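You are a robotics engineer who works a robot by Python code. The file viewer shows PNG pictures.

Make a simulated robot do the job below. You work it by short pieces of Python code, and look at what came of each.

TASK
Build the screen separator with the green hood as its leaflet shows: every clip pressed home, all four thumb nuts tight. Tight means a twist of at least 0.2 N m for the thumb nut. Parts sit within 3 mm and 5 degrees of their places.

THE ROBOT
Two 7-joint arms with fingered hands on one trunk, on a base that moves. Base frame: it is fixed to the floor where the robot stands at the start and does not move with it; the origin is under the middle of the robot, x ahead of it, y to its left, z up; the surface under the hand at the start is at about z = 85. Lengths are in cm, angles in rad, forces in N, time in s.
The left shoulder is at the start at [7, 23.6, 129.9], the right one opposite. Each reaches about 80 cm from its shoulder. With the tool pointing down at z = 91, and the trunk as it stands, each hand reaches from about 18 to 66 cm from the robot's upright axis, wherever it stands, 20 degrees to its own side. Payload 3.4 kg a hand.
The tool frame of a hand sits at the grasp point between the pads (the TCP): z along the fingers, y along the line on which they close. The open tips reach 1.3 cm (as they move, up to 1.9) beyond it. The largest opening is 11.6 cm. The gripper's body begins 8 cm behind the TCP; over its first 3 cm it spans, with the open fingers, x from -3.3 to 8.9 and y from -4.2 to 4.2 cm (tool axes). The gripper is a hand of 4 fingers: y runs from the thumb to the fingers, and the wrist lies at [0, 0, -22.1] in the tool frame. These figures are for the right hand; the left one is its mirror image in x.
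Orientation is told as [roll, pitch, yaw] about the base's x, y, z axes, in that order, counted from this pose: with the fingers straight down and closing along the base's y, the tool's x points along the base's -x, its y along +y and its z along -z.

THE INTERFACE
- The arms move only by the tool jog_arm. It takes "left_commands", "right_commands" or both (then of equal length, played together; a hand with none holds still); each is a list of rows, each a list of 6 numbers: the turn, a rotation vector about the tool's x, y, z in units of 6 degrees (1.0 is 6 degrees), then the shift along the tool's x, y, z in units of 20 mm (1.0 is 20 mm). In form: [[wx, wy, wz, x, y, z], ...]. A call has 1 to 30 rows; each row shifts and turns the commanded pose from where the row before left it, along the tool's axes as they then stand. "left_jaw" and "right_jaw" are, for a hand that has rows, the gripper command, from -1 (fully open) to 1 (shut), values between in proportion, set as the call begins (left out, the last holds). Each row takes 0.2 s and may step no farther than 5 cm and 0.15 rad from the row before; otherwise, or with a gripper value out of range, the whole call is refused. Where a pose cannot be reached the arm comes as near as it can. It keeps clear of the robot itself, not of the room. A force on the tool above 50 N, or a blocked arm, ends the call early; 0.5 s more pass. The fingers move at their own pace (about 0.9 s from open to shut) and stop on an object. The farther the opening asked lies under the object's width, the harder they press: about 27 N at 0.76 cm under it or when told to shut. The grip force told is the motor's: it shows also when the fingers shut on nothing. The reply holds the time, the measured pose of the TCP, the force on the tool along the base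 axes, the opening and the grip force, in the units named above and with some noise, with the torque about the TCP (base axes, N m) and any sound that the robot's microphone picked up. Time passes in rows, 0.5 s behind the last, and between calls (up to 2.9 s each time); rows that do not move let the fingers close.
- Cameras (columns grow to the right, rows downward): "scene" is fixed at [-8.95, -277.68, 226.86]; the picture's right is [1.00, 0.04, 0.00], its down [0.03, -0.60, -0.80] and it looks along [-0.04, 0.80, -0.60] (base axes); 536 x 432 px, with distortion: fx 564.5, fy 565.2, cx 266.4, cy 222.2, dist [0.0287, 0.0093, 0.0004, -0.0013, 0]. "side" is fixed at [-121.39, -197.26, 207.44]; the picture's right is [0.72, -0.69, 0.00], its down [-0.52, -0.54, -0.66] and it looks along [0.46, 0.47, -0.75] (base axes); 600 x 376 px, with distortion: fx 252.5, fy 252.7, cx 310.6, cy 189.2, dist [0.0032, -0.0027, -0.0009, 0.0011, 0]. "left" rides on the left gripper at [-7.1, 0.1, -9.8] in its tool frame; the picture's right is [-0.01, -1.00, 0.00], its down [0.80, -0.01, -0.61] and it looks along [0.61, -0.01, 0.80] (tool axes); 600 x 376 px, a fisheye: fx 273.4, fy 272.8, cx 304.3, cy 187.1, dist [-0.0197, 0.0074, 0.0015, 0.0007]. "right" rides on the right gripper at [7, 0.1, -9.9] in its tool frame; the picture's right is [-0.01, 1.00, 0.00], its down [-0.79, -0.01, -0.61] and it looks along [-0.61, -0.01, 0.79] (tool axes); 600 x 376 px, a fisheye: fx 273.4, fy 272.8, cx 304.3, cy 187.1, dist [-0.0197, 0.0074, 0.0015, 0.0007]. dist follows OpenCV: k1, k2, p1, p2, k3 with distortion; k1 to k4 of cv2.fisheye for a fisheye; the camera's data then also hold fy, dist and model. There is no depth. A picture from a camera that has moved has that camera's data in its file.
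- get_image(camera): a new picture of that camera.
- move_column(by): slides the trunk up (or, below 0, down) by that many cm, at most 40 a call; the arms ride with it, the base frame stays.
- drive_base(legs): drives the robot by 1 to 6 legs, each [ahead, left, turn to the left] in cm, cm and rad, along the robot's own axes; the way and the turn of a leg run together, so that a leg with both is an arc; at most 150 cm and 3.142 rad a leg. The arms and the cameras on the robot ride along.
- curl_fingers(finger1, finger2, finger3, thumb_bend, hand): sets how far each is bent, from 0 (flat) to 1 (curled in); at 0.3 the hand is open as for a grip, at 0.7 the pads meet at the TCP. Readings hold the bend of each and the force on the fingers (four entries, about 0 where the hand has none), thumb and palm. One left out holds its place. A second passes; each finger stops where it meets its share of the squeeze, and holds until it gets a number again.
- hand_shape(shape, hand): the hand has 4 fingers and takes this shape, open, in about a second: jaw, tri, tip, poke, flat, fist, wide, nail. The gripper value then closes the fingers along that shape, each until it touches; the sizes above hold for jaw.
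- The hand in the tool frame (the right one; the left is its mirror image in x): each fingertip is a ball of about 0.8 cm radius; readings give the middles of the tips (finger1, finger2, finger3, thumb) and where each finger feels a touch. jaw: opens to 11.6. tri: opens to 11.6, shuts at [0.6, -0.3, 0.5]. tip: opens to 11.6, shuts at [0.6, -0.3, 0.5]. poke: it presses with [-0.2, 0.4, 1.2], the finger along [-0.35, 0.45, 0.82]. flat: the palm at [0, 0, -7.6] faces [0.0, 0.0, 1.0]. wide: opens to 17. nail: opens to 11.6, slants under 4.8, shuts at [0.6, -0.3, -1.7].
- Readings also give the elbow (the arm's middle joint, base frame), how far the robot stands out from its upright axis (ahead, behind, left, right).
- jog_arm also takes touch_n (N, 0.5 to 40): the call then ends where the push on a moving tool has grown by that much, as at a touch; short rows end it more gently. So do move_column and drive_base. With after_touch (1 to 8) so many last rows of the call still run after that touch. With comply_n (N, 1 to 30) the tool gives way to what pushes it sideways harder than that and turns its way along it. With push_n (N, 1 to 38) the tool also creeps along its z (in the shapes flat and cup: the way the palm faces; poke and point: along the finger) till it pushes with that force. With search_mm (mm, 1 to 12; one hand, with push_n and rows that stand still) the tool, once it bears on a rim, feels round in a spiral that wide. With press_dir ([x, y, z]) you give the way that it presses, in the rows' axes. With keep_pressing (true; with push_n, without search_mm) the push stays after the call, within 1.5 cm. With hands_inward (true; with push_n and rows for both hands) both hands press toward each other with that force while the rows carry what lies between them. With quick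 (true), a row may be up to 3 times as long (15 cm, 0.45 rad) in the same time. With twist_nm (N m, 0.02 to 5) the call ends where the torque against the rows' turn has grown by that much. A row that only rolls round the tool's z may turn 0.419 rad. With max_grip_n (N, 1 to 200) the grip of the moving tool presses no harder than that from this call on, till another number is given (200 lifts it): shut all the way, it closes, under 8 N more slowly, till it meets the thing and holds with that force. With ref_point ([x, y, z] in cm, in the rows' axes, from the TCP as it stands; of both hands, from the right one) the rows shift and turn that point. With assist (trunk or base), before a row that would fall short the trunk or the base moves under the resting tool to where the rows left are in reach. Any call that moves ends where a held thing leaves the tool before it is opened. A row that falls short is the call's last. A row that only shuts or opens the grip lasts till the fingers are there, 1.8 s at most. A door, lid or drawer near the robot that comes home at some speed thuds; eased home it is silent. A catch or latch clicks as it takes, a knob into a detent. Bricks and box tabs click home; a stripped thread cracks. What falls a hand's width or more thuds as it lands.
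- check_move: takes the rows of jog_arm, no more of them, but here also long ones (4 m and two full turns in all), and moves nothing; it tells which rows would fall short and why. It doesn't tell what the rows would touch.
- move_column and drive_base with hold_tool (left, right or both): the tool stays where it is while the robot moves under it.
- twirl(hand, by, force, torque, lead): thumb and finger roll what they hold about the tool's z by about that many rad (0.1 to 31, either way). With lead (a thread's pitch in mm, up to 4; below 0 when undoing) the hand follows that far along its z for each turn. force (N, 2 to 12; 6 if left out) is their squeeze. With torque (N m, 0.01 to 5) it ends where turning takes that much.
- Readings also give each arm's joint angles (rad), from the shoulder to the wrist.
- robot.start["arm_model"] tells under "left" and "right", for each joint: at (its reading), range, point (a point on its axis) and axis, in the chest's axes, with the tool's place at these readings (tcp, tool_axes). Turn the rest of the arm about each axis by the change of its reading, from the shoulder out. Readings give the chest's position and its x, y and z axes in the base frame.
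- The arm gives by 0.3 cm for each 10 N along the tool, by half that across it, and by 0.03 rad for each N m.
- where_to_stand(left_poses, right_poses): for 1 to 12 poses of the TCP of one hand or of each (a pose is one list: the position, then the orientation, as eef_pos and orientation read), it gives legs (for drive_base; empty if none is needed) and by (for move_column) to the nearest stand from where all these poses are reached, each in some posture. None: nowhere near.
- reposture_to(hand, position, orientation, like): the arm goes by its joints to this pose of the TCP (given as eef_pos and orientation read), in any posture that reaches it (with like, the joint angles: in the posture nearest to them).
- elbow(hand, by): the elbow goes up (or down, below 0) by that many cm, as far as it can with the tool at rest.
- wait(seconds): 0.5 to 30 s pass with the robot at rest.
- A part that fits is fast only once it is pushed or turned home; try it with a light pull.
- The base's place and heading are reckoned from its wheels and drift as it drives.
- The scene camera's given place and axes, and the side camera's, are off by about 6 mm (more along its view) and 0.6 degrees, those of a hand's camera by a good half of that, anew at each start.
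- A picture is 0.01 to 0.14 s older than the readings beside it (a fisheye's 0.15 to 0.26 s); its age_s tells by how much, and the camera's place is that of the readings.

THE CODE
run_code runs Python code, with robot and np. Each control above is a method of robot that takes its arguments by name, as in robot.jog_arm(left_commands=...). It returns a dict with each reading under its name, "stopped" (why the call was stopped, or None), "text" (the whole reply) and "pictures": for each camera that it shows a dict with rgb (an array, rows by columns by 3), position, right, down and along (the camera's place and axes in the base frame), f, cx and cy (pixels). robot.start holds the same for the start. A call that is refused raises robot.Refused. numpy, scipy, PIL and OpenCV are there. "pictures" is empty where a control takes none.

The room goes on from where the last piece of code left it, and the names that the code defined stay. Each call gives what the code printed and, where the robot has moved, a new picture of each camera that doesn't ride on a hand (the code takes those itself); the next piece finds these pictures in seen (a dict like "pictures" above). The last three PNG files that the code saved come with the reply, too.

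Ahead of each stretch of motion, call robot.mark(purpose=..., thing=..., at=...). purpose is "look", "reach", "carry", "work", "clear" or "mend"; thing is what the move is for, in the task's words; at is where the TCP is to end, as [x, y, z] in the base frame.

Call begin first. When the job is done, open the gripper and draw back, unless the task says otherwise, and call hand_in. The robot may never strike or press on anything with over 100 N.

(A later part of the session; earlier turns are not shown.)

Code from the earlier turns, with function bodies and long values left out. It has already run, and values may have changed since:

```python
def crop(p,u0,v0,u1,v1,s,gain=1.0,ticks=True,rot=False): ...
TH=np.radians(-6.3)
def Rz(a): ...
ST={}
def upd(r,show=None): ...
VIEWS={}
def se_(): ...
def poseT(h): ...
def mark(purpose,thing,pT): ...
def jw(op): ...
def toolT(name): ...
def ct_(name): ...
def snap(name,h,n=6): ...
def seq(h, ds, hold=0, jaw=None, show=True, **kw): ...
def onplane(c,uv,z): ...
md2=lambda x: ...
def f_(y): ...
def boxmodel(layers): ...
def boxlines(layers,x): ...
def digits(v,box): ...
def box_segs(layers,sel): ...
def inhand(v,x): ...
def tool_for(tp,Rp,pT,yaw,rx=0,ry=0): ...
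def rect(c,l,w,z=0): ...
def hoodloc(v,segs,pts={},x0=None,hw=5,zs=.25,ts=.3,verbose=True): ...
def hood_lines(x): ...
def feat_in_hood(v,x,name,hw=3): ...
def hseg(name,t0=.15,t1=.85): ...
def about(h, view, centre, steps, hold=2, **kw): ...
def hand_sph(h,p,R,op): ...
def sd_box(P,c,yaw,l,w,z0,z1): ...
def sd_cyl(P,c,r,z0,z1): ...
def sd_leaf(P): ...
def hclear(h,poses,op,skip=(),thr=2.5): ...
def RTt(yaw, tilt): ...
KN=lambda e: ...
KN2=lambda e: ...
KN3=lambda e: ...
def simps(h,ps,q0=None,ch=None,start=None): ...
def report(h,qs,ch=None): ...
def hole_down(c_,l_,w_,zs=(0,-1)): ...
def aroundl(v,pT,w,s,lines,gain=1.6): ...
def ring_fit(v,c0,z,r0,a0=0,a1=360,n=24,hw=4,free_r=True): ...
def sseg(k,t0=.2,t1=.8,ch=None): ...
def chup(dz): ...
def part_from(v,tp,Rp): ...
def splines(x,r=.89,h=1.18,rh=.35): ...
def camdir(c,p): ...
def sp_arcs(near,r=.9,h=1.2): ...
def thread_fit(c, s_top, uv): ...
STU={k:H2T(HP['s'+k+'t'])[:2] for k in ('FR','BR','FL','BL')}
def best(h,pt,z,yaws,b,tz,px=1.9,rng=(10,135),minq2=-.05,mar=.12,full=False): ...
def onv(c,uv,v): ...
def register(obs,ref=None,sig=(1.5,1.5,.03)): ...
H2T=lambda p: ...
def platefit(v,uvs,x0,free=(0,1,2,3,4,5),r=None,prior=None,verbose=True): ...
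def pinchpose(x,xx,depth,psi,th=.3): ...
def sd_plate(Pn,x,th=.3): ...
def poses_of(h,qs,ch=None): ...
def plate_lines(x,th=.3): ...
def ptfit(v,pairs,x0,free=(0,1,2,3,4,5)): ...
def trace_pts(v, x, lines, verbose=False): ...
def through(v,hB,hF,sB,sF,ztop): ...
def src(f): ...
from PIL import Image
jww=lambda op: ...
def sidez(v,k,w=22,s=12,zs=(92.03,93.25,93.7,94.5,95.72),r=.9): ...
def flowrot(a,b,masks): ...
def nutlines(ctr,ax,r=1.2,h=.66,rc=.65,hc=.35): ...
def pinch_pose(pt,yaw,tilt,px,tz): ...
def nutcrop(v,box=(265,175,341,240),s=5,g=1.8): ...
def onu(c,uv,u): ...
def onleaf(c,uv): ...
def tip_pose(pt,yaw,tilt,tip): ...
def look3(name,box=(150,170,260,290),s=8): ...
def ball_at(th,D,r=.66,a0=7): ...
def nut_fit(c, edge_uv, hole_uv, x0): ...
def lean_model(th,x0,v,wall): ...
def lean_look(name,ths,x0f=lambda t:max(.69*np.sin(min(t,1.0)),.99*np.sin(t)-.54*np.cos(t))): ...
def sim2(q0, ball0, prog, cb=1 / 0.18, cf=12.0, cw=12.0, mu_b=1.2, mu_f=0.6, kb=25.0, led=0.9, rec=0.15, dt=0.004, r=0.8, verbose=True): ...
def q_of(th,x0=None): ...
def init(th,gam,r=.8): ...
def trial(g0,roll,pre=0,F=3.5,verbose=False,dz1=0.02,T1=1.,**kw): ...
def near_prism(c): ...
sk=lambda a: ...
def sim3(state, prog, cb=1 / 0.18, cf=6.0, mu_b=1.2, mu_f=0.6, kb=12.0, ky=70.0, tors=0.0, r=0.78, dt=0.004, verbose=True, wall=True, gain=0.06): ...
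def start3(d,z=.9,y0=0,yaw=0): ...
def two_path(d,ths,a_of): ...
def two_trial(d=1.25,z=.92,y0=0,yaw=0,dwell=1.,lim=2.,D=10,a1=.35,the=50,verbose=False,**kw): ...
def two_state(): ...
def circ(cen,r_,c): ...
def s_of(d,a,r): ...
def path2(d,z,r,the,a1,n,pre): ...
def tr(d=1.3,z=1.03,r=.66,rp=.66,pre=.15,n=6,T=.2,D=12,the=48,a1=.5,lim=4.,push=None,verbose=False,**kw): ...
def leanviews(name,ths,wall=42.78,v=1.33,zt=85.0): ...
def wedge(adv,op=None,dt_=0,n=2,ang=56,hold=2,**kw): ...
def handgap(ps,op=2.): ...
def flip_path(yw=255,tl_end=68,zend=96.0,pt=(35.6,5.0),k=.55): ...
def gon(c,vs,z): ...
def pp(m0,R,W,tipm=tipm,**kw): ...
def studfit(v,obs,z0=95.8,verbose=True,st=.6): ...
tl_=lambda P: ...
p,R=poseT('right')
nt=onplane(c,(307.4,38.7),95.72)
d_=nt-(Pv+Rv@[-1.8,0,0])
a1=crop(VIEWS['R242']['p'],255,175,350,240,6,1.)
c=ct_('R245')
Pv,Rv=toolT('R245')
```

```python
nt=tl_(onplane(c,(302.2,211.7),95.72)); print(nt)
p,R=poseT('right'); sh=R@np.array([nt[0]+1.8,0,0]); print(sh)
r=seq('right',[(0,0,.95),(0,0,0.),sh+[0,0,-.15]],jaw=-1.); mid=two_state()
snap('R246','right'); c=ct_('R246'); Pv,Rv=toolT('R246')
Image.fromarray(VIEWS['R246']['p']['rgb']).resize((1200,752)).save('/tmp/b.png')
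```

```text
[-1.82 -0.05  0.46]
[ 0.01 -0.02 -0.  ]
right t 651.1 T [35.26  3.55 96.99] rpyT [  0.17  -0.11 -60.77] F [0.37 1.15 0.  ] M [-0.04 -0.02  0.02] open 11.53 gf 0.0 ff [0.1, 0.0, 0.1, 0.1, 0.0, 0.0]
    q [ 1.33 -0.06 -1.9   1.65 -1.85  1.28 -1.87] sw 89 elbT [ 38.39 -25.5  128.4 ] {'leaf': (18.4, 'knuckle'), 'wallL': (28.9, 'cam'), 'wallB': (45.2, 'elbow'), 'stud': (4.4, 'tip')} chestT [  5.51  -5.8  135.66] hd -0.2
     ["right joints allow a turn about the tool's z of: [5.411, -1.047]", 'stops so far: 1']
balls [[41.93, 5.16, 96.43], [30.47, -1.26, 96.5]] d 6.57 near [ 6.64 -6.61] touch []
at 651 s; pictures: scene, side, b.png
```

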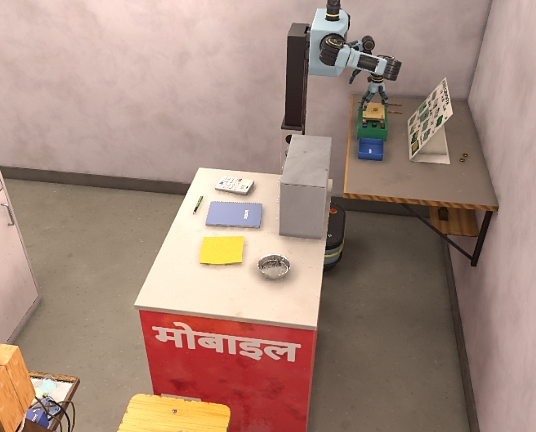

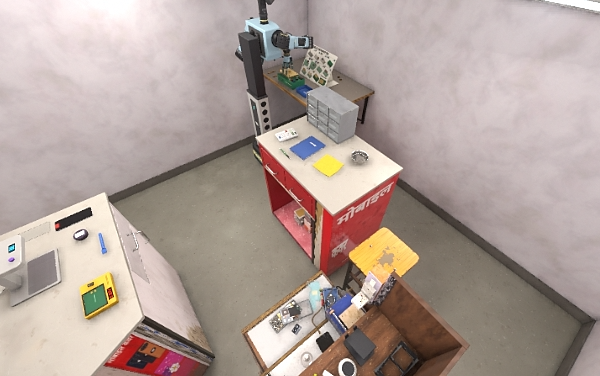

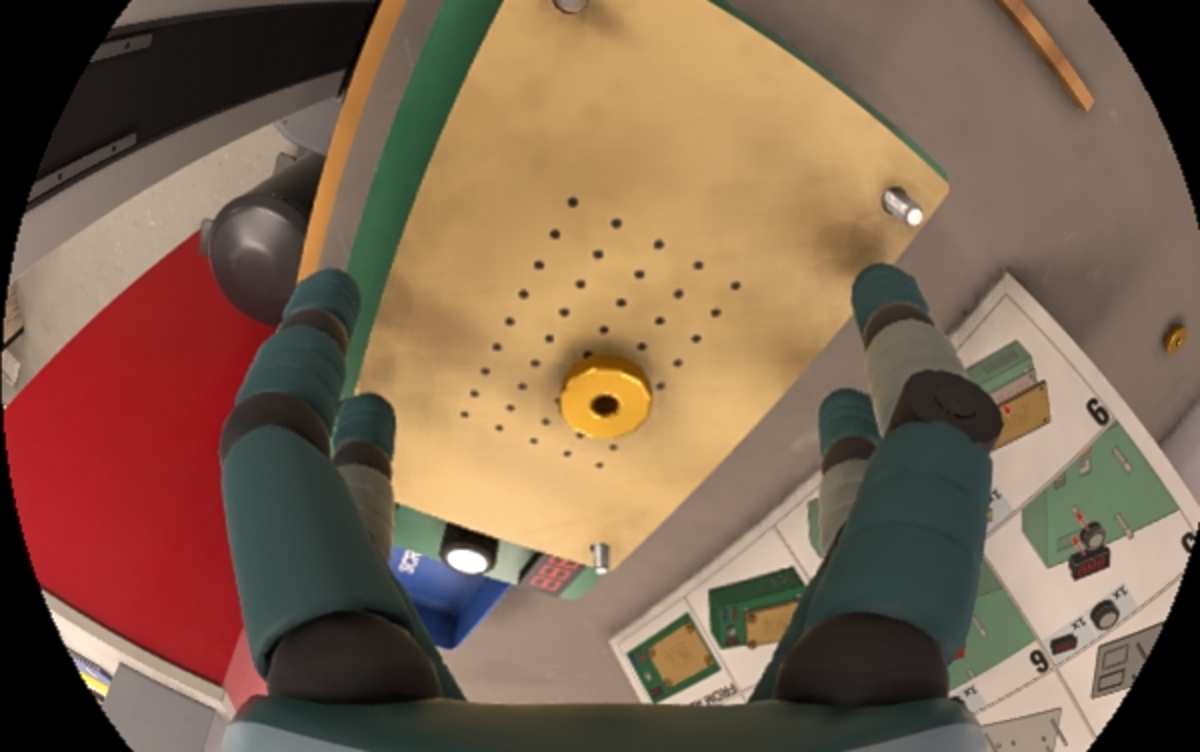

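```python
r=seq('right',[(0,0,-.1)],show=False)
r=upd(robot.hand_shape(shape='flat',hand='right'),'right'); mid=two_state(); print(ST['right_fingertips'])
snap('R247','right',n=1); c=ct_('R247'); Pv,Rv=toolT('R247')
Image.fromarray(crop(c,245,140,365,240,9,1.1)).save('/tmp/a.png'); Image.fromarray(VIEWS['R247']['p']['rgb']).resize((1200,752)).save('/tmp/b.png')
```

```text
right t 652.3 T [35.27  3.52 96.98] rpyT [  0.06   0.   -60.77] F [ -9.   -11.45  30.8 ] M [0.16 0.72 0.42] open 0.0 gf 0.0 ff [0.1, 0.3, 0.4, 0.0, 0.0, 0.0]
    q [ 1.33 -0.06 -1.9   1.65 -1.84  1.28 -1.87] sw 89 elbT [ 38.45 -25.49 128.56] {'leaf': (18.6, 'knuckle'), 'wallL': (29.2, 'cam'), 'wallB': (45.3, 'elbow'), 'stud': (4.6, 'tip')} chestT [  5.37  -5.97 135.69] hd -0.2
     ['right_touch: [-, [-1.88, 0.91, 1.46], [-1.69, -1.33, 1.39], -]', 'stops so far: 1']
balls [[37.57, 2.59, 95.58], [34.65, 0.97, 95.55]] d 1.67 near [2.89 2.13] touch [(1, [-0.59, -0.26, -0.06]), (2, [0.28, 0.43, 0.04])]
[[1.92, 2.89, 1.46], [-1.94, 1.55, 1.4], [-1.93, -1.79, 1.43], [1.91, 2.13, 0.23]]
at 652 s; pictures: scene, side, a.png, b.png
```

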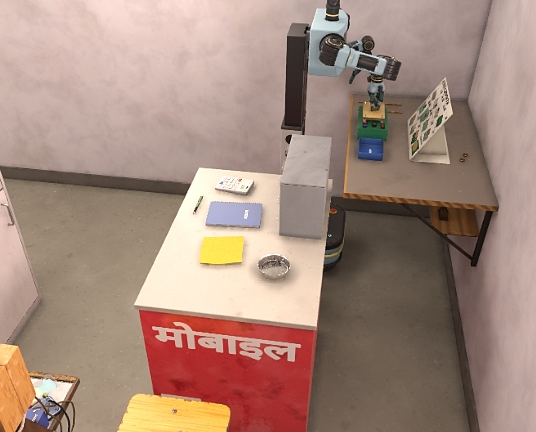

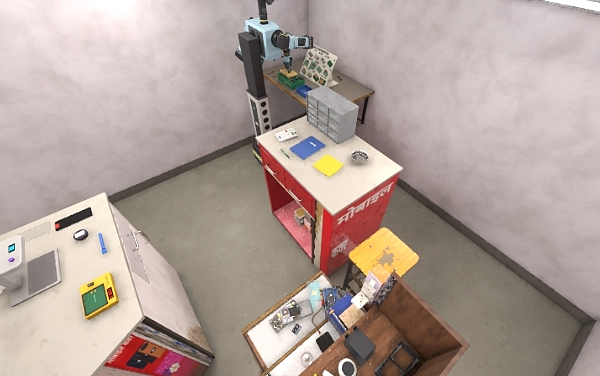

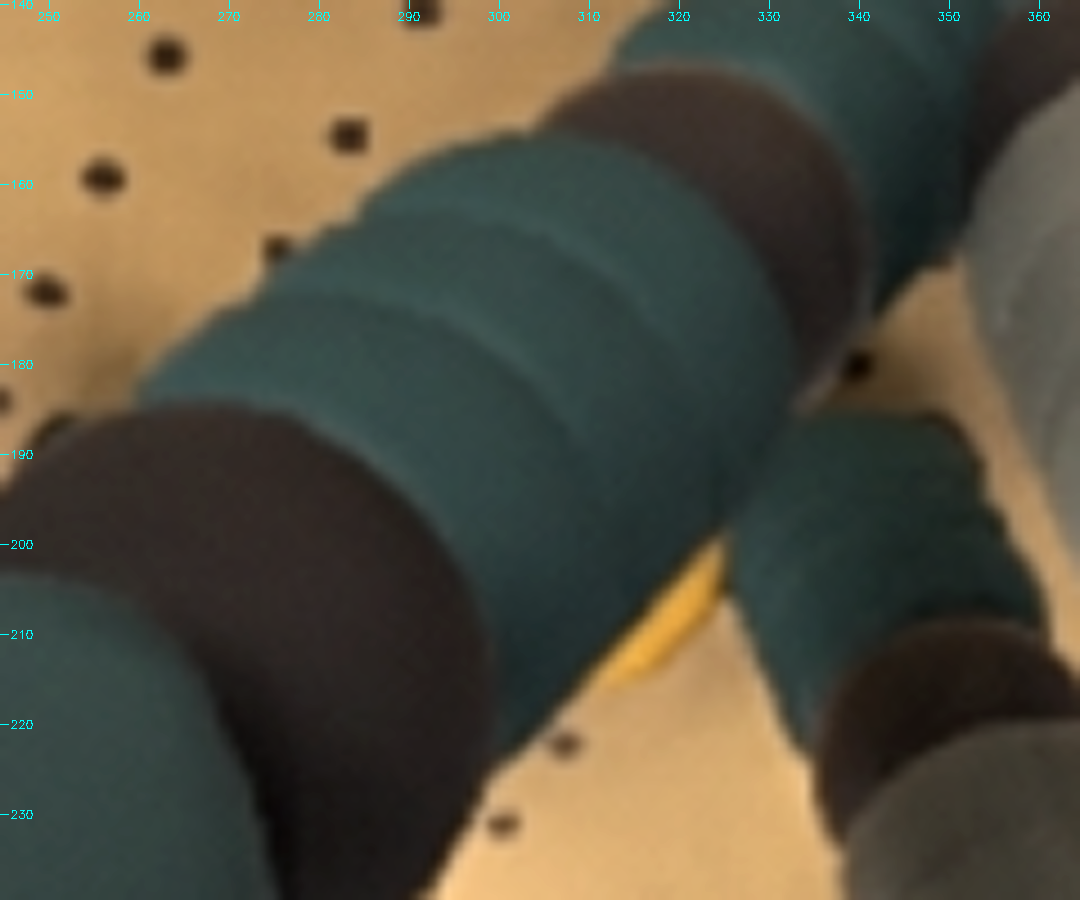

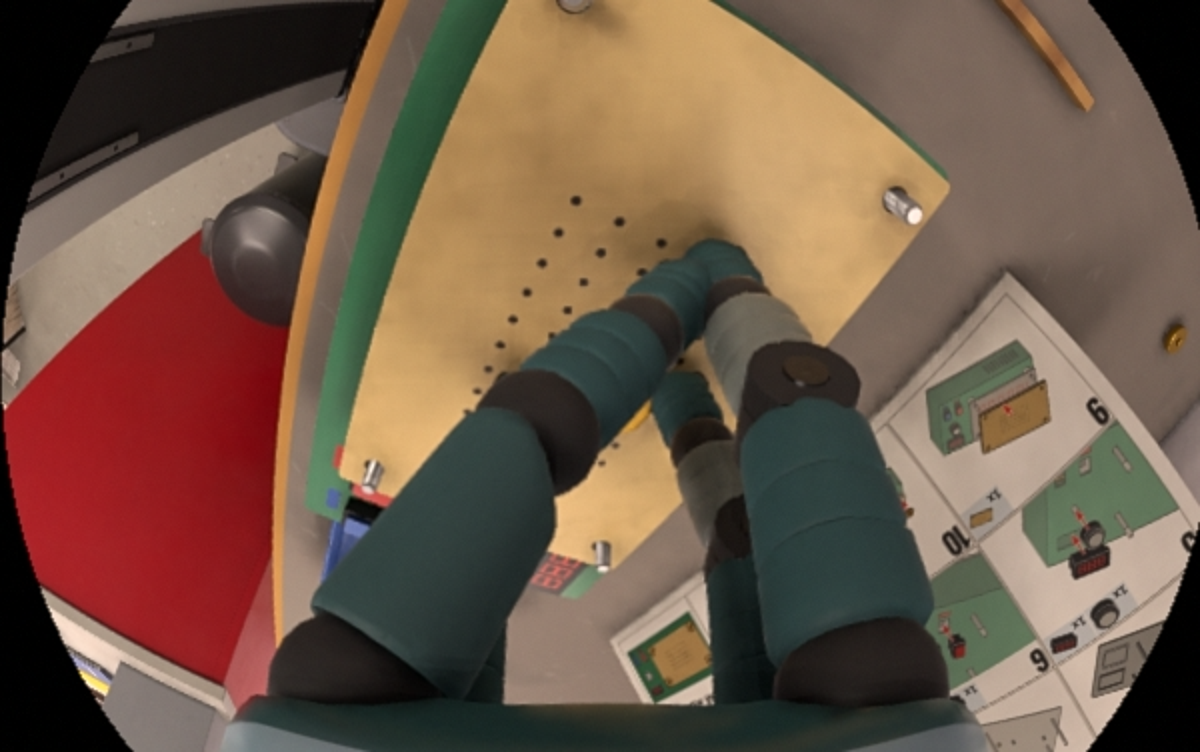

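```python
r=upd(robot.wait(seconds=.5),'right'); mid=two_state(); print(ST['right_fingertips'])
snap('R248','right',n=1); c=ct_('R248'); Pv,Rv=toolT('R248')
Image.fromarray(crop(c,245,140,365,240,9,1.1)).save('/tmp/a.png')
```

```text
right t 653.5 T [35.36  3.68 97.02] rpyT [ -0.06  -0.11 -60.71] F [-1.06 -1.24  6.9 ] M [-0.14 -0.03 -0.01] open 0.0 gf 0.1 ff [0.0, 5.6, 8.9, 0.0, 0.0, 0.0]
    q [ 1.33 -0.06 -1.9   1.64 -1.84  1.29 -1.88] sw 89 elbT [ 38.45 -25.64 128.24] {'leaf': (18.6, 'knuckle'), 'wallL': (28.8, 'cam'), 'wallB': (45.4, 'elbow'), 'stud': (4.4, 'tip')} chestT [  5.38  -5.78 135.79] hd -0.2
     ['left_mean force: [-0.13, 0.55, 0.23]', 'right_mean force: [-1.05, -1.43, 7.24]', 'right_touch: [-, [-1.8, 1.2, 1.56], [-1.78, -1.64, 1.84], -]', 'stops so far: 1']
balls [[37.47, 2.63, 95.59], [35.03, 1.29, 95.63]] d 1.40 near [3.1  2.32] touch [(1, [-0.18, 0.06, -0.13]), (2, [-0.22, 0.02, -0.44])]
[[1.92, 3.1, 1.5], [-1.94, 1.33, 1.43], [-1.91, -1.46, 1.4], [1.86, 2.32, 0.08]]
at 654 s; pictures: scene, side, a.png
```

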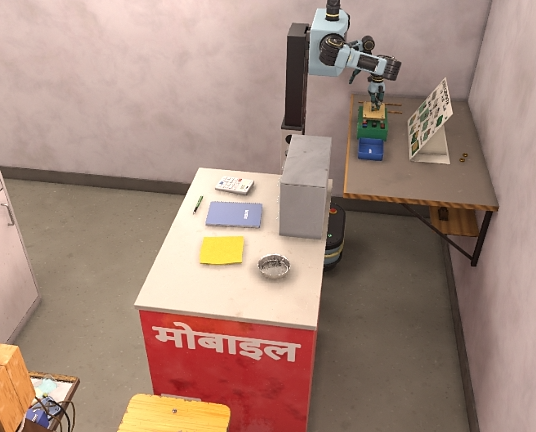

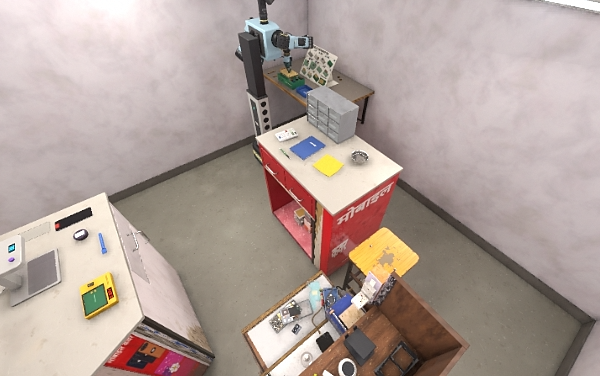

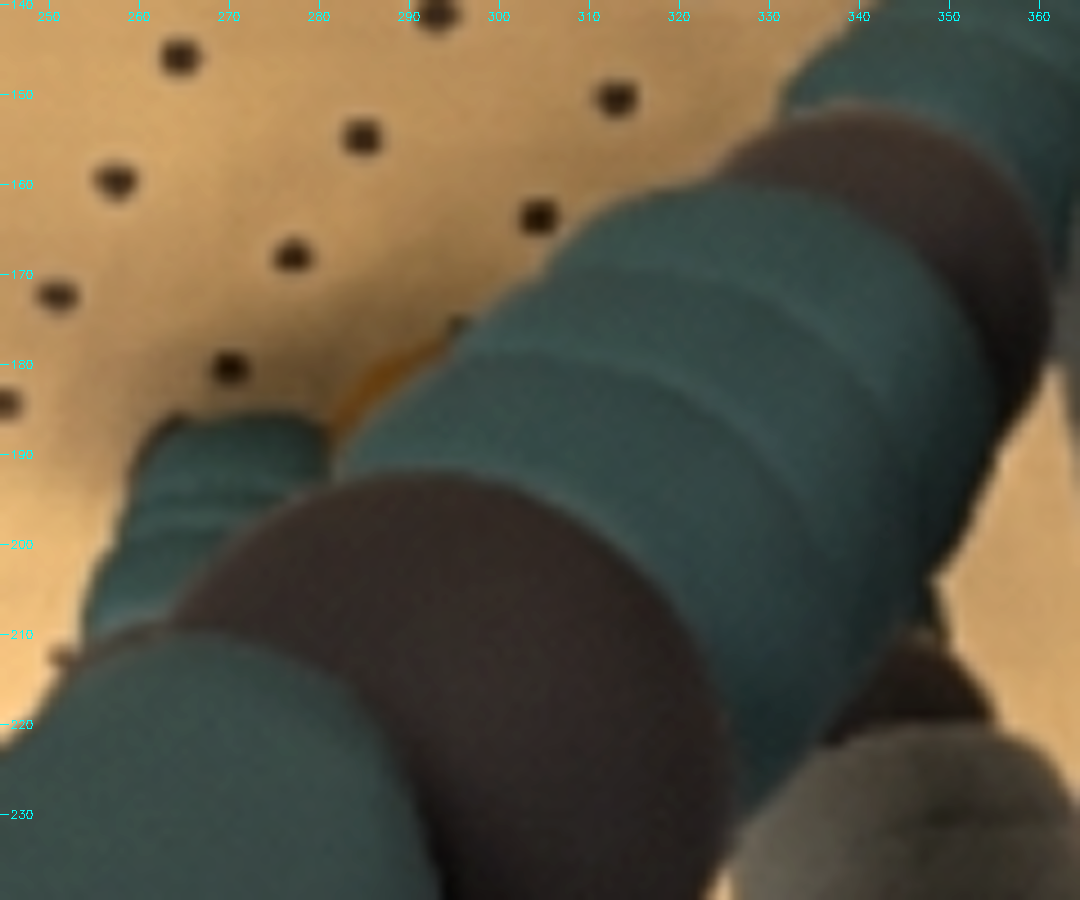

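```python
a0=crop(c,250,165,310,215,10,1.3)
mark('carry','thumb nut',[*STU['BR'],98.5])
r=seq('right',[(0,0,.55)]); mid=two_state(); print(ST['right_fingertips'])
snap('R249','right',n=1); c=ct_('R249'); Pv,Rv=toolT('R249')
Image.fromarray(np.hstack([a0,crop(c,250,165,310,215,10,1.3)])).save('/tmp/a.png'); Image.fromarray(VIEWS['R249']['p']['rgb']).resize((1200,752)).save('/tmp/b.png')
```

```text
right t 654.3 T [35.22  3.51 97.29] rpyT [  0.11  -0.   -60.6 ] F [-0.57  0.54 -0.3 ] M [-0.03 -0.01  0.01] open 0.0 gf 0.1 ff [0.0, 6.1, 6.1, 0.1, 0.0, 0.1]
    q [ 1.34 -0.05 -1.89  1.66 -1.84  1.29 -1.87] sw 89 elbT [ 38.47 -25.76 128.63] {'leaf': (18.8, 'knuckle'), 'wallL': (28.9, 'cam'), 'wallB': (45.2, 'elbow'), 'stud': (4.5, 'tip')} chestT [  5.42  -5.78 135.66] hd -0.2
     ['right_touch: [-, [-1.88, 1.25, 1.35], [-1.9, -1.2, 1.48], -]', "right joints allow a turn about the tool's z of: [5.411, -1.047]", 'stops so far: 1']
balls [[37.4, 2.56, 95.88], [34.99, 1.15, 95.8]] d 1.40 near [3.05 2.12] touch [(1, [-0.17, -0.07, 0.06]), (2, [0.12, 0.11, 0.01])]
[[1.91, 3.05, 1.45], [-1.9, 1.43, 1.41], [-1.94, -1.36, 1.49], [1.85, 2.12, 0.02]]
at 654 s; pictures: scene, side, a.png, b.png
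```

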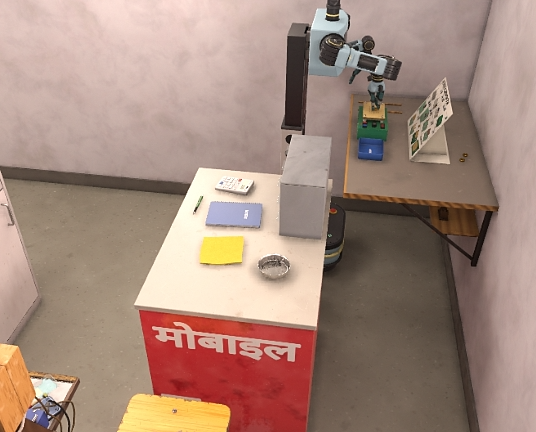

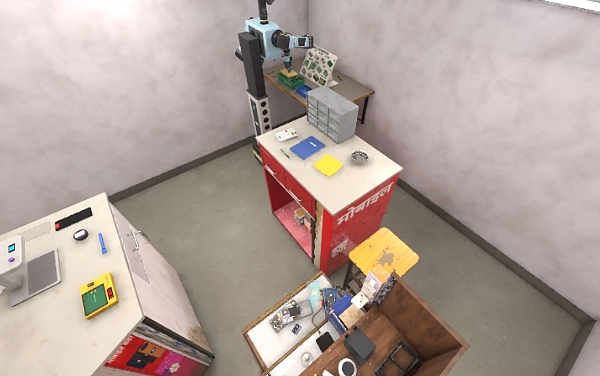

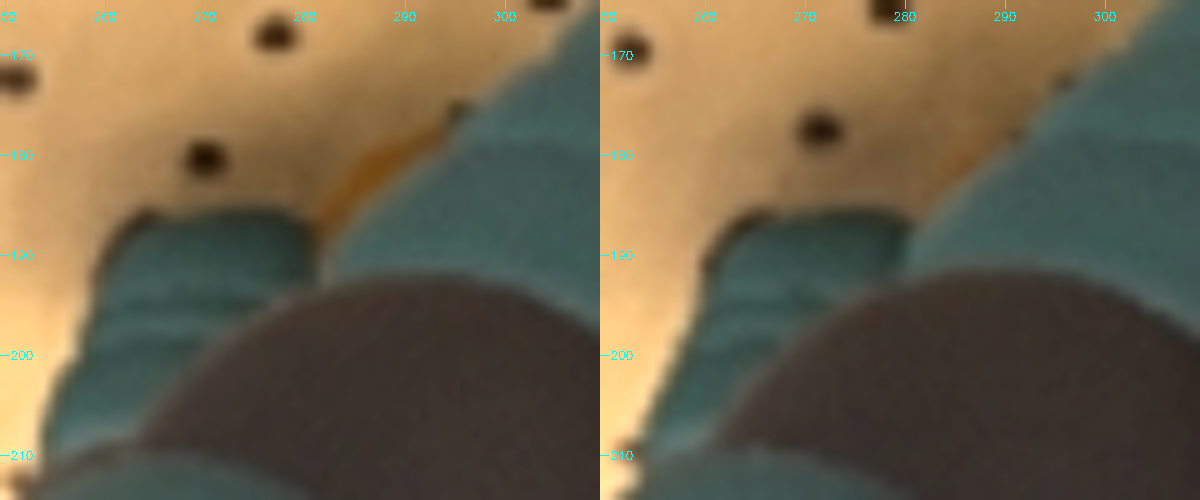

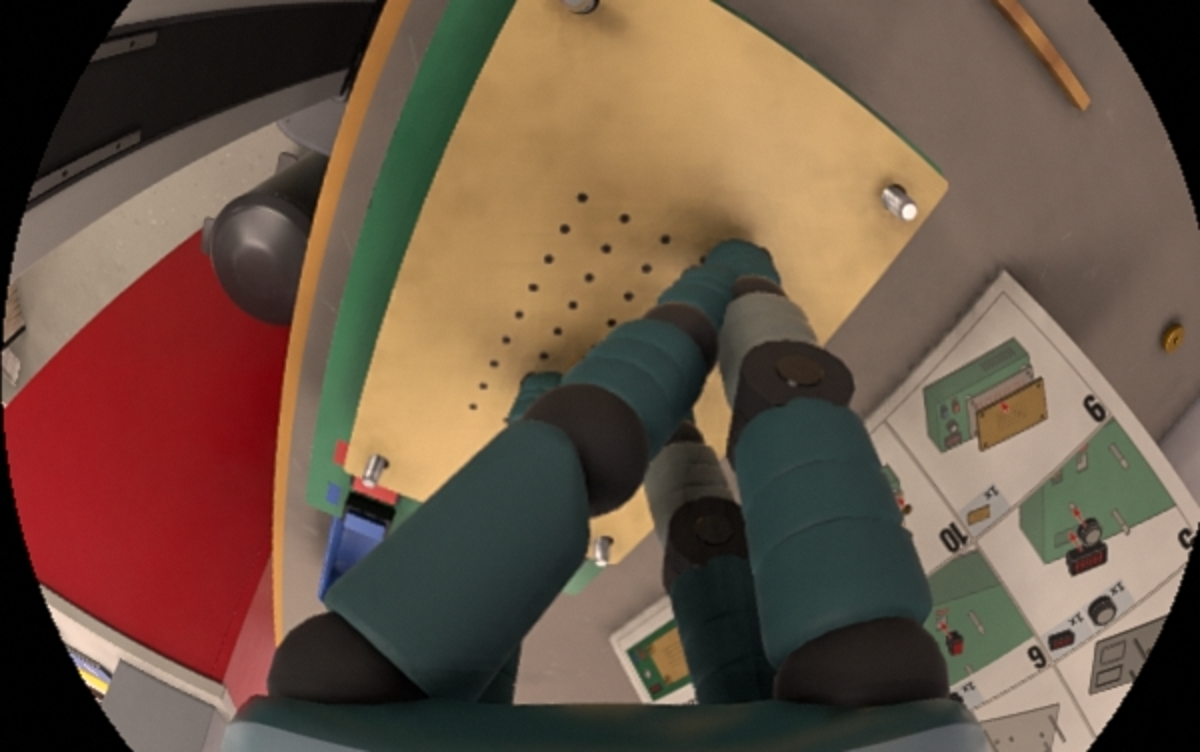

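```python
c6=ct_('R246'); P6,R6=toolT('R246')
Image.fromarray(np.hstack([crop(c6,280,180,325,225,9,1.),crop(c6,280,255,325,300,9,1.),crop(c,280,250,325,295,9,1.)])).save('/tmp/a.png')
Image.fromarray(np.hstack([crop(c,270,0,310,20,10,1.),crop(c,430,92,470,112,10,1.),crop(c,168,225,208,245,10,1.)])).save('/tmp/b.png')
```

```text
at 654 s; pictures: a.png, b.png
```

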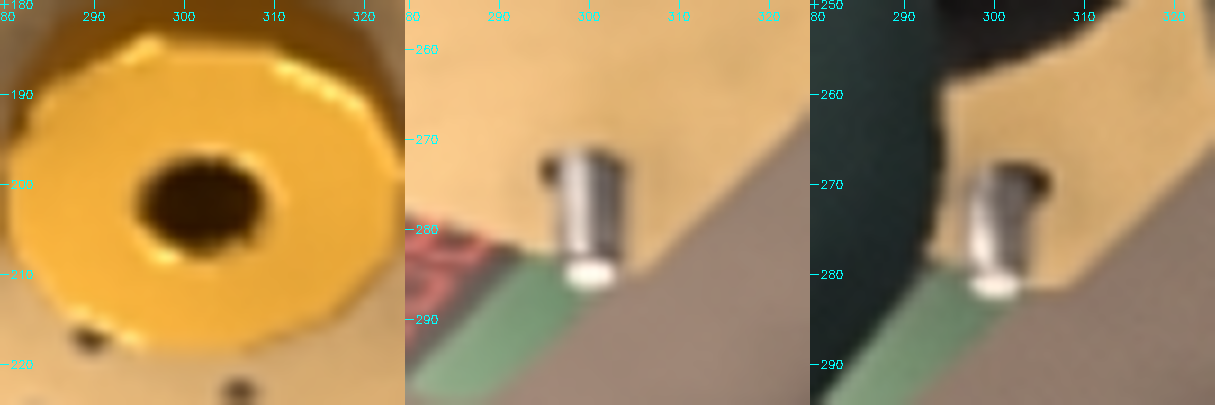

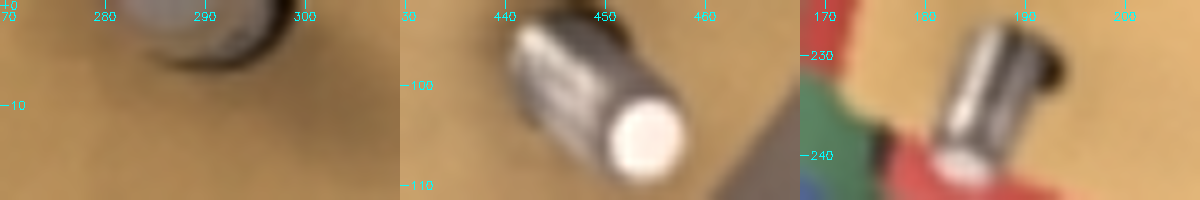

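```python
n6=R6.T@(onplane(c6,(302.1,202.2),95.72)-P6); s6=R6.T@(onplane(c6,(300.2,285),95.85)-P6); s9=tl_(onplane(c,(300.2,281.3),95.85)); print(n6.round(2),s6.round(2),s9.round(2),P6,Pv)
SP,loc=studfit('R249',{'FR':(184,241),'BL':(454.2,105.5),'BR':(300.2,281.3),'FL':(290,-2.5)}); print(tl_(SP['BR']).round(2))
for v_ in ('R246','R247','R248','R249'): print(v_,toolT(v_)[0].round(2))
```

```text
[-1.87 -0.05  1.25] [-9.69 -0.27  1.12] [-9.73 -0.28  1.47] [35.19  3.59 96.96] [35.23  3.59 97.33]
shift [ 0.04 -0.1  95.74] turn [-0.49 -0.07 -0.07] res [-1.09 -0.37 -0.07  0.32  1.29 -0.18 -0.09  0.14 -0.2  -0.82 -0.11 -0.07]
[-9.78 -0.25  1.51]
R246 [35.19  3.59 96.96]
R247 [35.21  3.56 97.01]
R248 [35.26  3.63 97.03]
R249 [35.23  3.59 97.33]
at 654 s; pictures: none, as the robot has not moved
```

```python
p,R=poseT('right'); D=R@np.array([-7.88,-.27,0]); D[2]=0
mark('carry','thumb nut',p+D+[0,0,.8])
r=seq('right',[D*.1+[0,0,.7],D*.3+[0,0,.6],D*.35+[0,0,.1],D*.2+[0,0,-.1],D*.05+[0,0,-.25]]); mid=two_state(); print(ST['right_fingertips'])
snap('R250','right',n=1); c=ct_('R250'); Pv,Rv=toolT('R250'); print(Pv)
Image.fromarray(np.hstack([crop(VIEWS['R249']['p'],250,160,320,215,8,1.3),crop(c,250,160,320,215,8,1.3)])).save('/tmp/a.png'); Image.fromarray(VIEWS['R250']['p']['rgb']).resize((1200,752)).save('/tmp/b.png')
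```

```text
right t 656.1 T [38.83 -3.44 98.35] rpyT [  0.     0.   -60.71] F [ 0.58  0.17 -0.1 ] M [ 0.04 -0.01  0.  ] open 0.0 gf 0.1 ff [0.0, 10.6, 10.4, 0.0, 0.1, 0.0]
    q [ 1.41  0.2  -1.9   1.82 -1.83  1.26 -1.97] sw 86 elbT [ 38.79 -32.38 130.19] {'leaf': (16.2, 'knuckle'), 'wallL': (35.9, 'cam'), 'wallB': (44.6, 'elbow'), 'stud': (2.1, 'tip')} chestT [  5.45  -5.8  135.66] hd -0.2
     ['right_touch: [-, [-1.94, 1.33, 1.41], [-1.97, -1.02, 1.4], -]', "right joints allow a turn about the tool's z of: [5.585, -1.047]", 'stops so far: 1']
balls [[40.98, -4.37, 96.97], [38.71, -5.7, 96.98]] d 1.32 near [3.05 2.12] touch [(1, [-0.05, -0.12, -0.03]), (2, [0.2, 0.04, -0.03])]
[[1.91, 3.05, 1.45], [-1.86, 1.43, 1.38], [-1.91, -1.21, 1.37], [1.85, 2.12, 0.02]]
[38.81 -3.44 98.36]
at 656 s; pictures: scene, side, a.png, b.png
```

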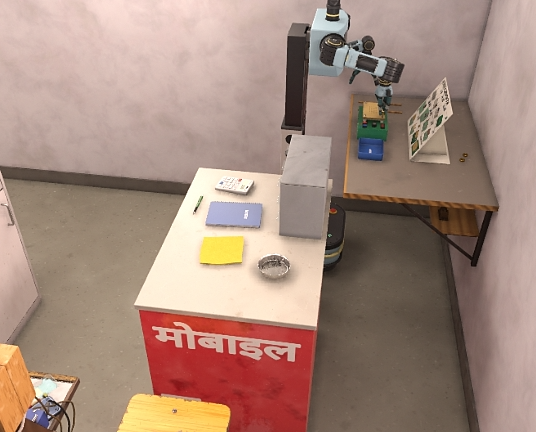

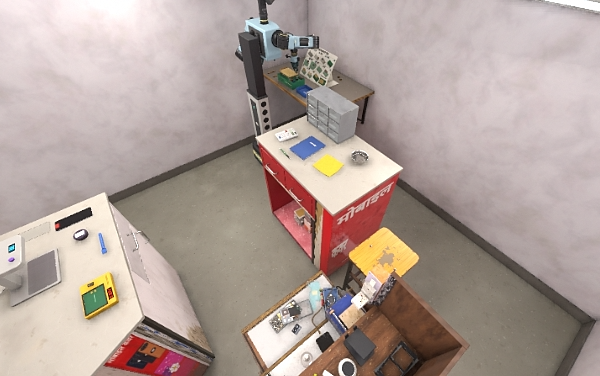

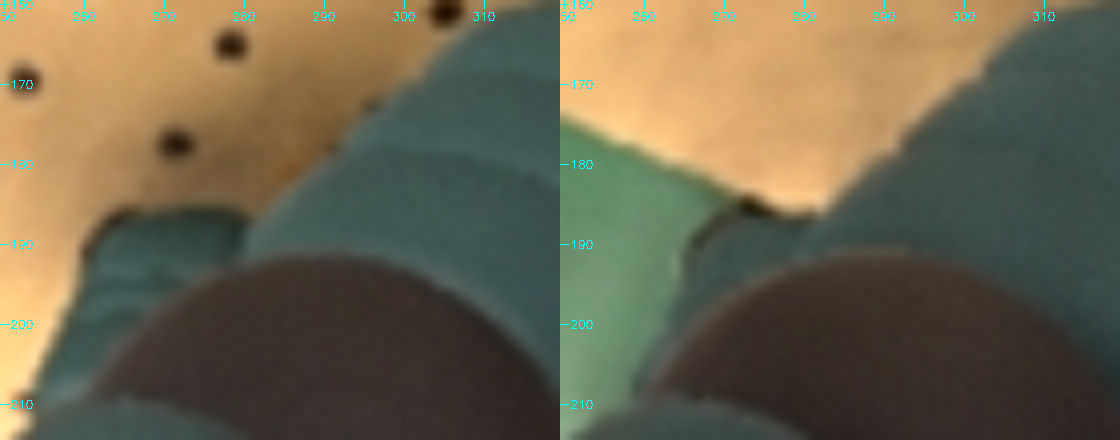

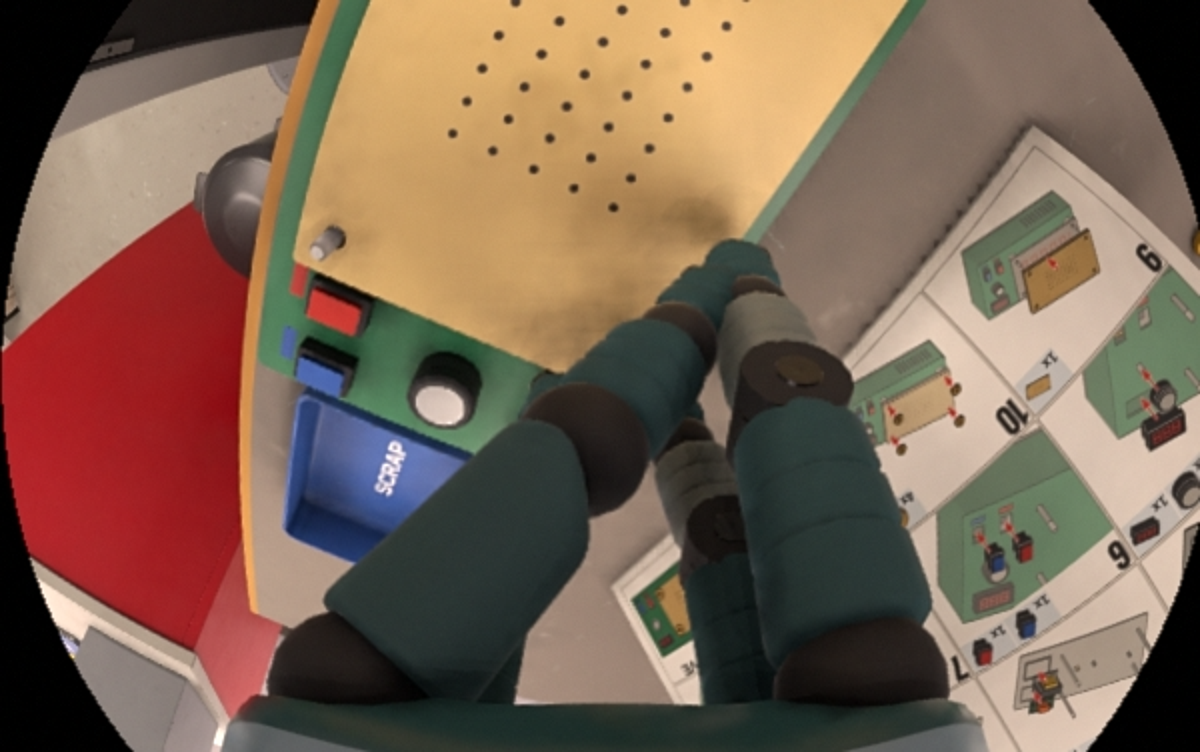

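```python
p,R=poseT('right'); sh=R@np.array([0,-.17,0]); sh[2]=0
r=seq('right',[sh,(0,0,-.12),(0,0,-.1),(0,0,-.1),(0,0,-.1),(0,0,-.1),(0,0,-.1)],touch_n=3.); mid=two_state(); print(ST['right_fingertips'])
snap('R251','right',n=1); c=ct_('R251'); Pv,Rv=toolT('R251'); print(Pv, r.get('sound'))
Image.fromarray(np.hstack([crop(VIEWS['R250']['p'],250,160,320,215,8,1.3),crop(c,250,160,320,215,8,1.3)])).save('/tmp/a.png')
```

```text
right t 658.4 T [38.79 -3.4  98.01] rpyT [  0.11  -0.06 -60.6 ] F [-0.58  0.64  2.1 ] M [-0.05 -0.02 -0.03] open 0.0 gf 0.0 ff [0.1, 15.8, 15.9, 0.0, 0.0, 0.0]
    q [ 1.4   0.2  -1.91  1.81 -1.84  1.26 -1.97] sw 86 elbT [ 39.08 -32.54 130.14] {'leaf': (16.0, 'knuckle'), 'wallL': (36.0, 'cam'), 'wallB': (44.7, 'elbow'), 'stud': (1.7, 'tip')} chestT [  5.42  -5.81 135.66] hd -0.2
    STOPPED: stopped in row 7 (right hand): the force on the tool changed by as much as was asked; the commanded pose now lies on the row's line, as far along as the tool got
     ['right_touch: [-, [-1.95, 1.08, 1.37], [-1.95, -1.2, 1.41], -]', "right joints allow a turn about the tool's z of: [5.585, -1.047]", 'stops so far: 1', "stopped in row 7 (right hand): the force on the tool changed by as much as was asked; the commanded pose now lies on the row's line, as far along as the tool got"]
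balls [[40.89, -4.45, 96.62], [38.56, -5.75, 96.64]] d 1.33 near [3.05 2.12] touch [(1, [-0.2, -0.11, 0.02]), (2, [0.15, 0.06, -0.04])]
[[1.91, 3.05, 1.45], [-1.95, 1.31, 1.39], [-1.93, -1.36, 1.37], [1.85, 2.12, 0.02]]
[38.67 -3.46 98.02] None
at 658 s; pictures: scene, side, a.png
```

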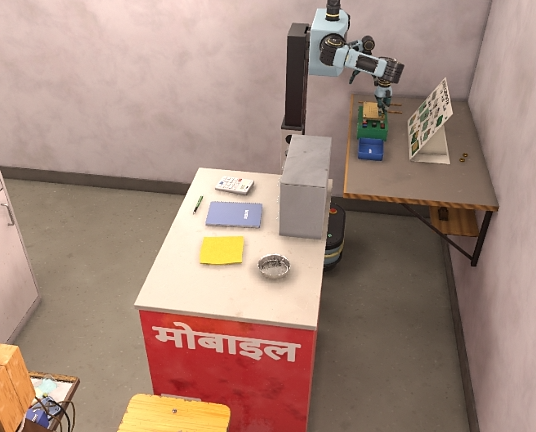

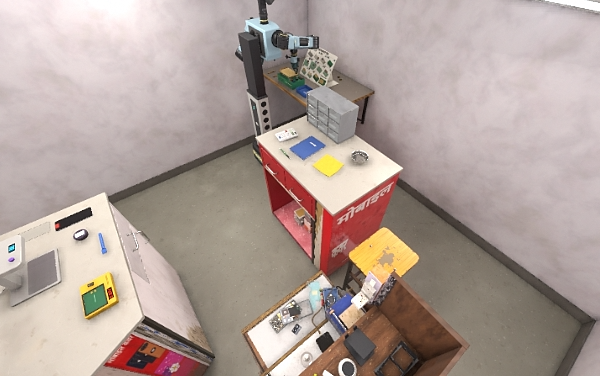

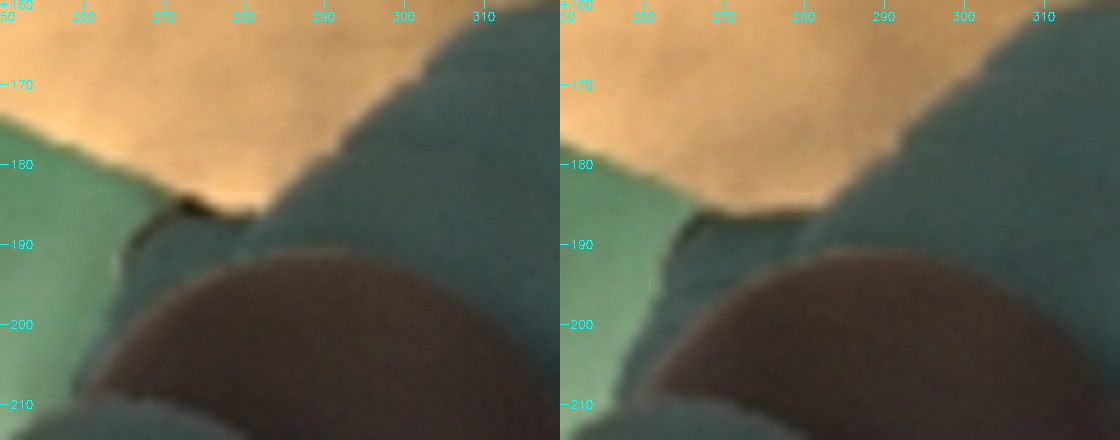

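```python
def turn_rows(ang,step=.3,dz=0):
    n=int(np.ceil(abs(ang)/step)); w=np.r_[.5,np.ones(n-1),.5] if n>2 else np.ones(n); w=w/w.sum()
    return [[0,0,float(ang*a/np.radians(6)),0,0,float(dz*a/2)] for a in w]
rows=turn_rows(4.7,.26); print(len(rows)); print(robot.check_move(right_commands=rows)['text'][:200])
mark('work','thumb nut',poseT('right')[0])
r=upd(robot.jog_arm(right_commands=rows,ref_point=[-1.93,0.05,1.4],push_n=3,twist_nm=.25),'right'); mid=two_state(); print(ST['right_fingertips'])
snap('R252','right',n=1); c=ct_('R252'); Pv,Rv=toolT('R252'); print(Pv)
Image.fromarray(VIEWS['R252']['p']['rgb']).resize((1200,752)).save('/tmp/b.png')
```

```text
20
every row is in reach
right fingertips at the last pose, as now bent (base frame): [[34.9, -5.2, 96.4], [39.1, -5.3, 96.5], [40.1, -7.6, 96.5], [35.2, -5.9, 97.8]]
Traceback (most recent call last):
  File "code516", line 7, in <module>
    r=upd(robot.jog_arm(right_commands=rows,ref_point=[-1.93,0.05,1.4],push_n=3,twist_nm=.25),'right'); mid=two_state(); print(ST['right_fingertips'])
          ~~~~~~~~~~~~~^^^^^^^^^^^^^^^^^^^^^^^^^^^^^^^^^^^^^^^^^^^^^^^^^^^^^^^^^^^^^^^^^^^^^^
Refused: row 2 steps farther than a row can; nothing moved
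at 658 s; pictures: scene, side
```

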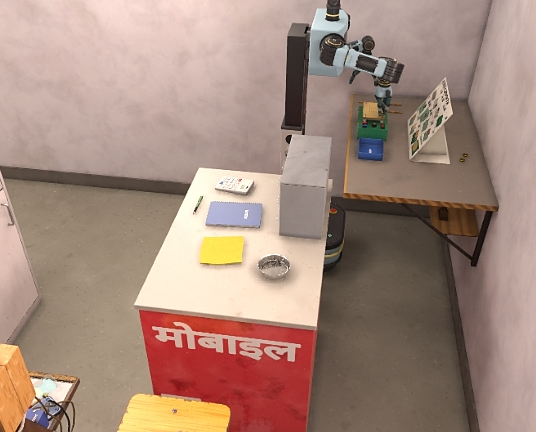

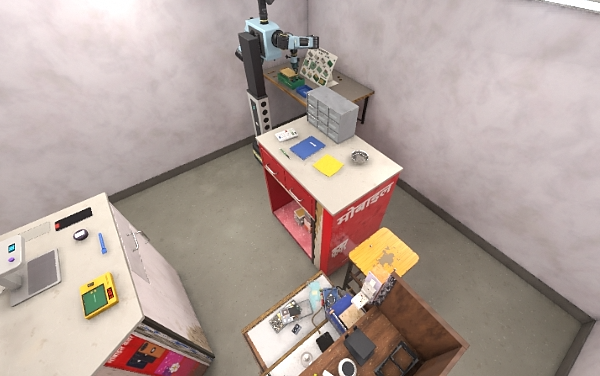

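```python
rows=turn_rows(4.2,.146); print(len(rows))
r=upd(robot.jog_arm(right_commands=rows,ref_point=[-1.93,0.05,1.4],push_n=3,twist_nm=.25),'right'); mid=two_state(); print(ST['right_fingertips'])
snap('R252','right',n=1); c=ct_('R252'); Pv,Rv=toolT('R252'); print(Pv)
Image.fromarray(VIEWS['R252']['p']['rgb']).resize((1200,752)).save('/tmp/b.png')
```

```text
30
right t 664.9 T [38.89 -6.77 97.16] rpyT [-0.06 -0.29 58.12] F [3.36 2.22 3.7 ] M [ 0.1  -0.09 -0.01] open 0.0 gf 0.1 ff [0.0, 21.8, 22.9, 0.0, 0.0, 0.0]
    q [ 0.94  0.38 -1.5   1.9  -2.19  1.59  2.04] sw 115 elbT [ 33.83 -36.87 120.2 ] {'leaf': (15.6, 'knuckle'), 'wallL': (44.2, 'knuckle'), 'wallB': (44.9, 'knuckle'), 'stud': (1.5, 'tip')} chestT [  5.46  -5.75 135.67] hd -0.2
     ['right_touch: [-, [-1.92, 1.2, 1.43], [-1.84, -1.11, 1.36], -]', "right joints allow a turn about the tool's z of: [1.396, -5.236]", 'stops so far: 1']
balls [[38.82, -4.42, 95.78], [41.07, -5.84, 95.8]] d 1.33 near [3.05 2.12] touch [(1, [0.08, -0.08, -0.04]), (2, [-0.26, 0.06, 0.01])]
[[1.91, 3.05, 1.45], [-1.95, 1.31, 1.39], [-1.93, -1.36, 1.37], [1.85, 2.12, 0.02]]
[38.86 -6.74 97.18]
at 665 s; pictures: scene, side, b.png
```

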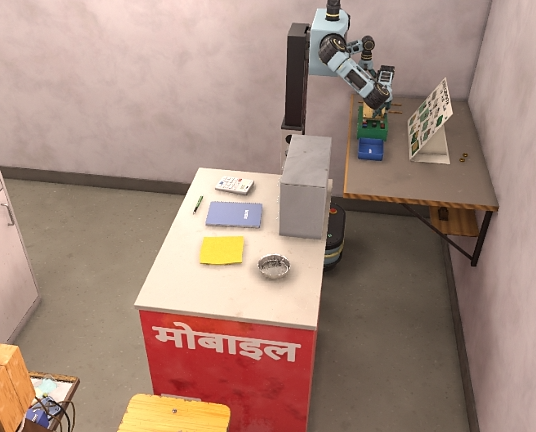

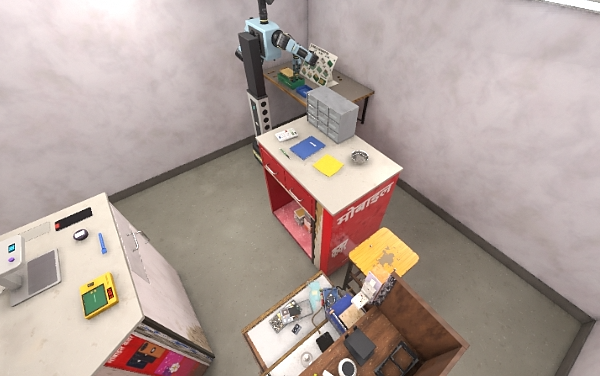

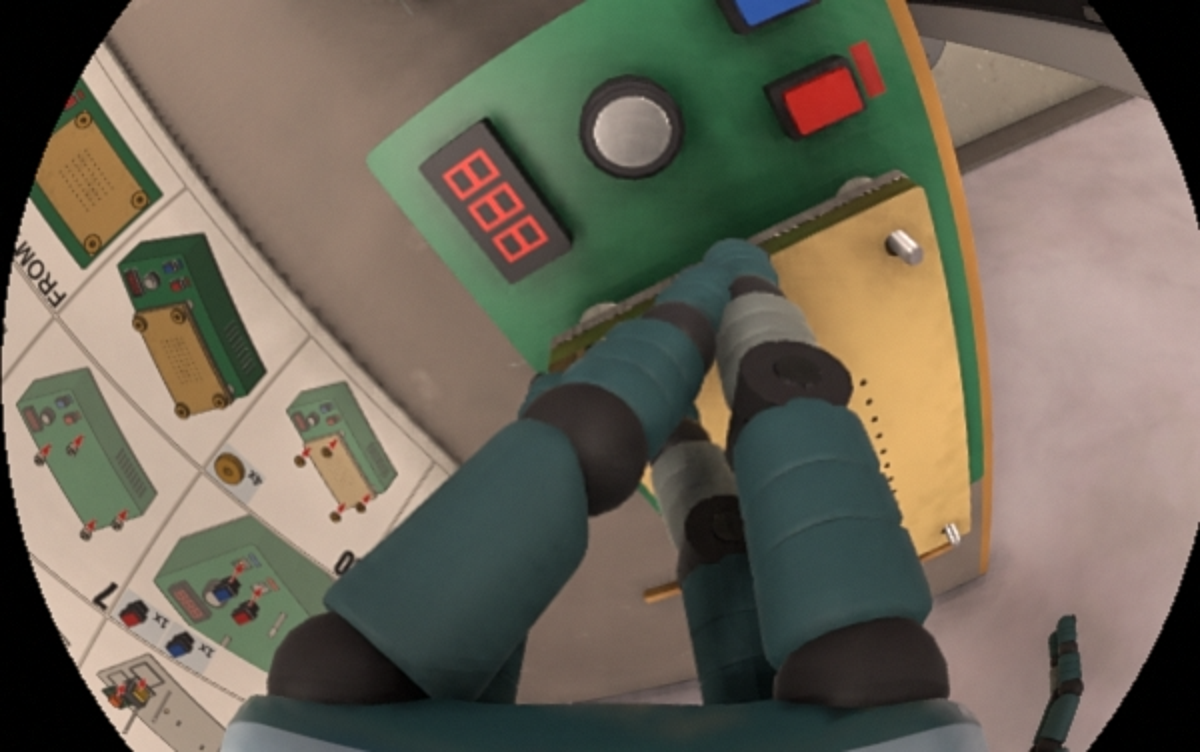

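```python
def nut_torque(h='right',px=-1.93,py=.05,key='_force'):
    p,R=poseT(h); Fo=Rz(se_()[2]-TH); F=Fo@ST[h+key]; M=Fo@ST[h+'_moment']; rr=-(R@[px,py,0])/100; return float(M[2]+rr[0]*F[1]-rr[1]*F[0])
r=upd(robot.jog_arm(right_commands=turn_rows(.9,.146),ref_point=[-1.93,0.05,1.4],push_n=3,twist_nm=.25),'right'); mid=two_state(); print('twist %.3f'%nut_torque())
```

```text
right t 667.0 T [37.87 -5.28 97.23] rpyT [ 0.34 -0.46  6.84] F [3.07 3.79 3.8 ] M [ 0.01 -0.1   0.08] open 0.0 gf 0.1 ff [0.0, 23.4, 21.6, 0.0, 0.0, 0.1]
    q [ 0.78  0.31 -1.37  1.89 -2.32  1.71  2.89] sw 126 elbT [ 31.37 -35.46 116.92] {'leaf': (17.1, 'tip'), 'wallL': (41.9, 'knuckle'), 'wallB': (48.0, 'hand'), 'stud': (1.5, 'tip')} chestT [  5.44  -5.77 135.67] hd -0.2
     ['right_touch: [-, [-1.87, 1.17, 1.41], [-1.9, -1.09, 1.37], -]', "right joints allow a turn about the tool's z of: [0.524, -6.109]", 'stops so far: 1']
balls [[39.53, -3.64, 95.84], [39.9, -6.2, 95.8]] d 1.29 near [3.05 2.12] touch [(1, [0.07, -0.24, -0.0]), (2, [-0.01, 0.07, 0.07])]
twist 0.016
at 667 s; pictures: scene, side
```

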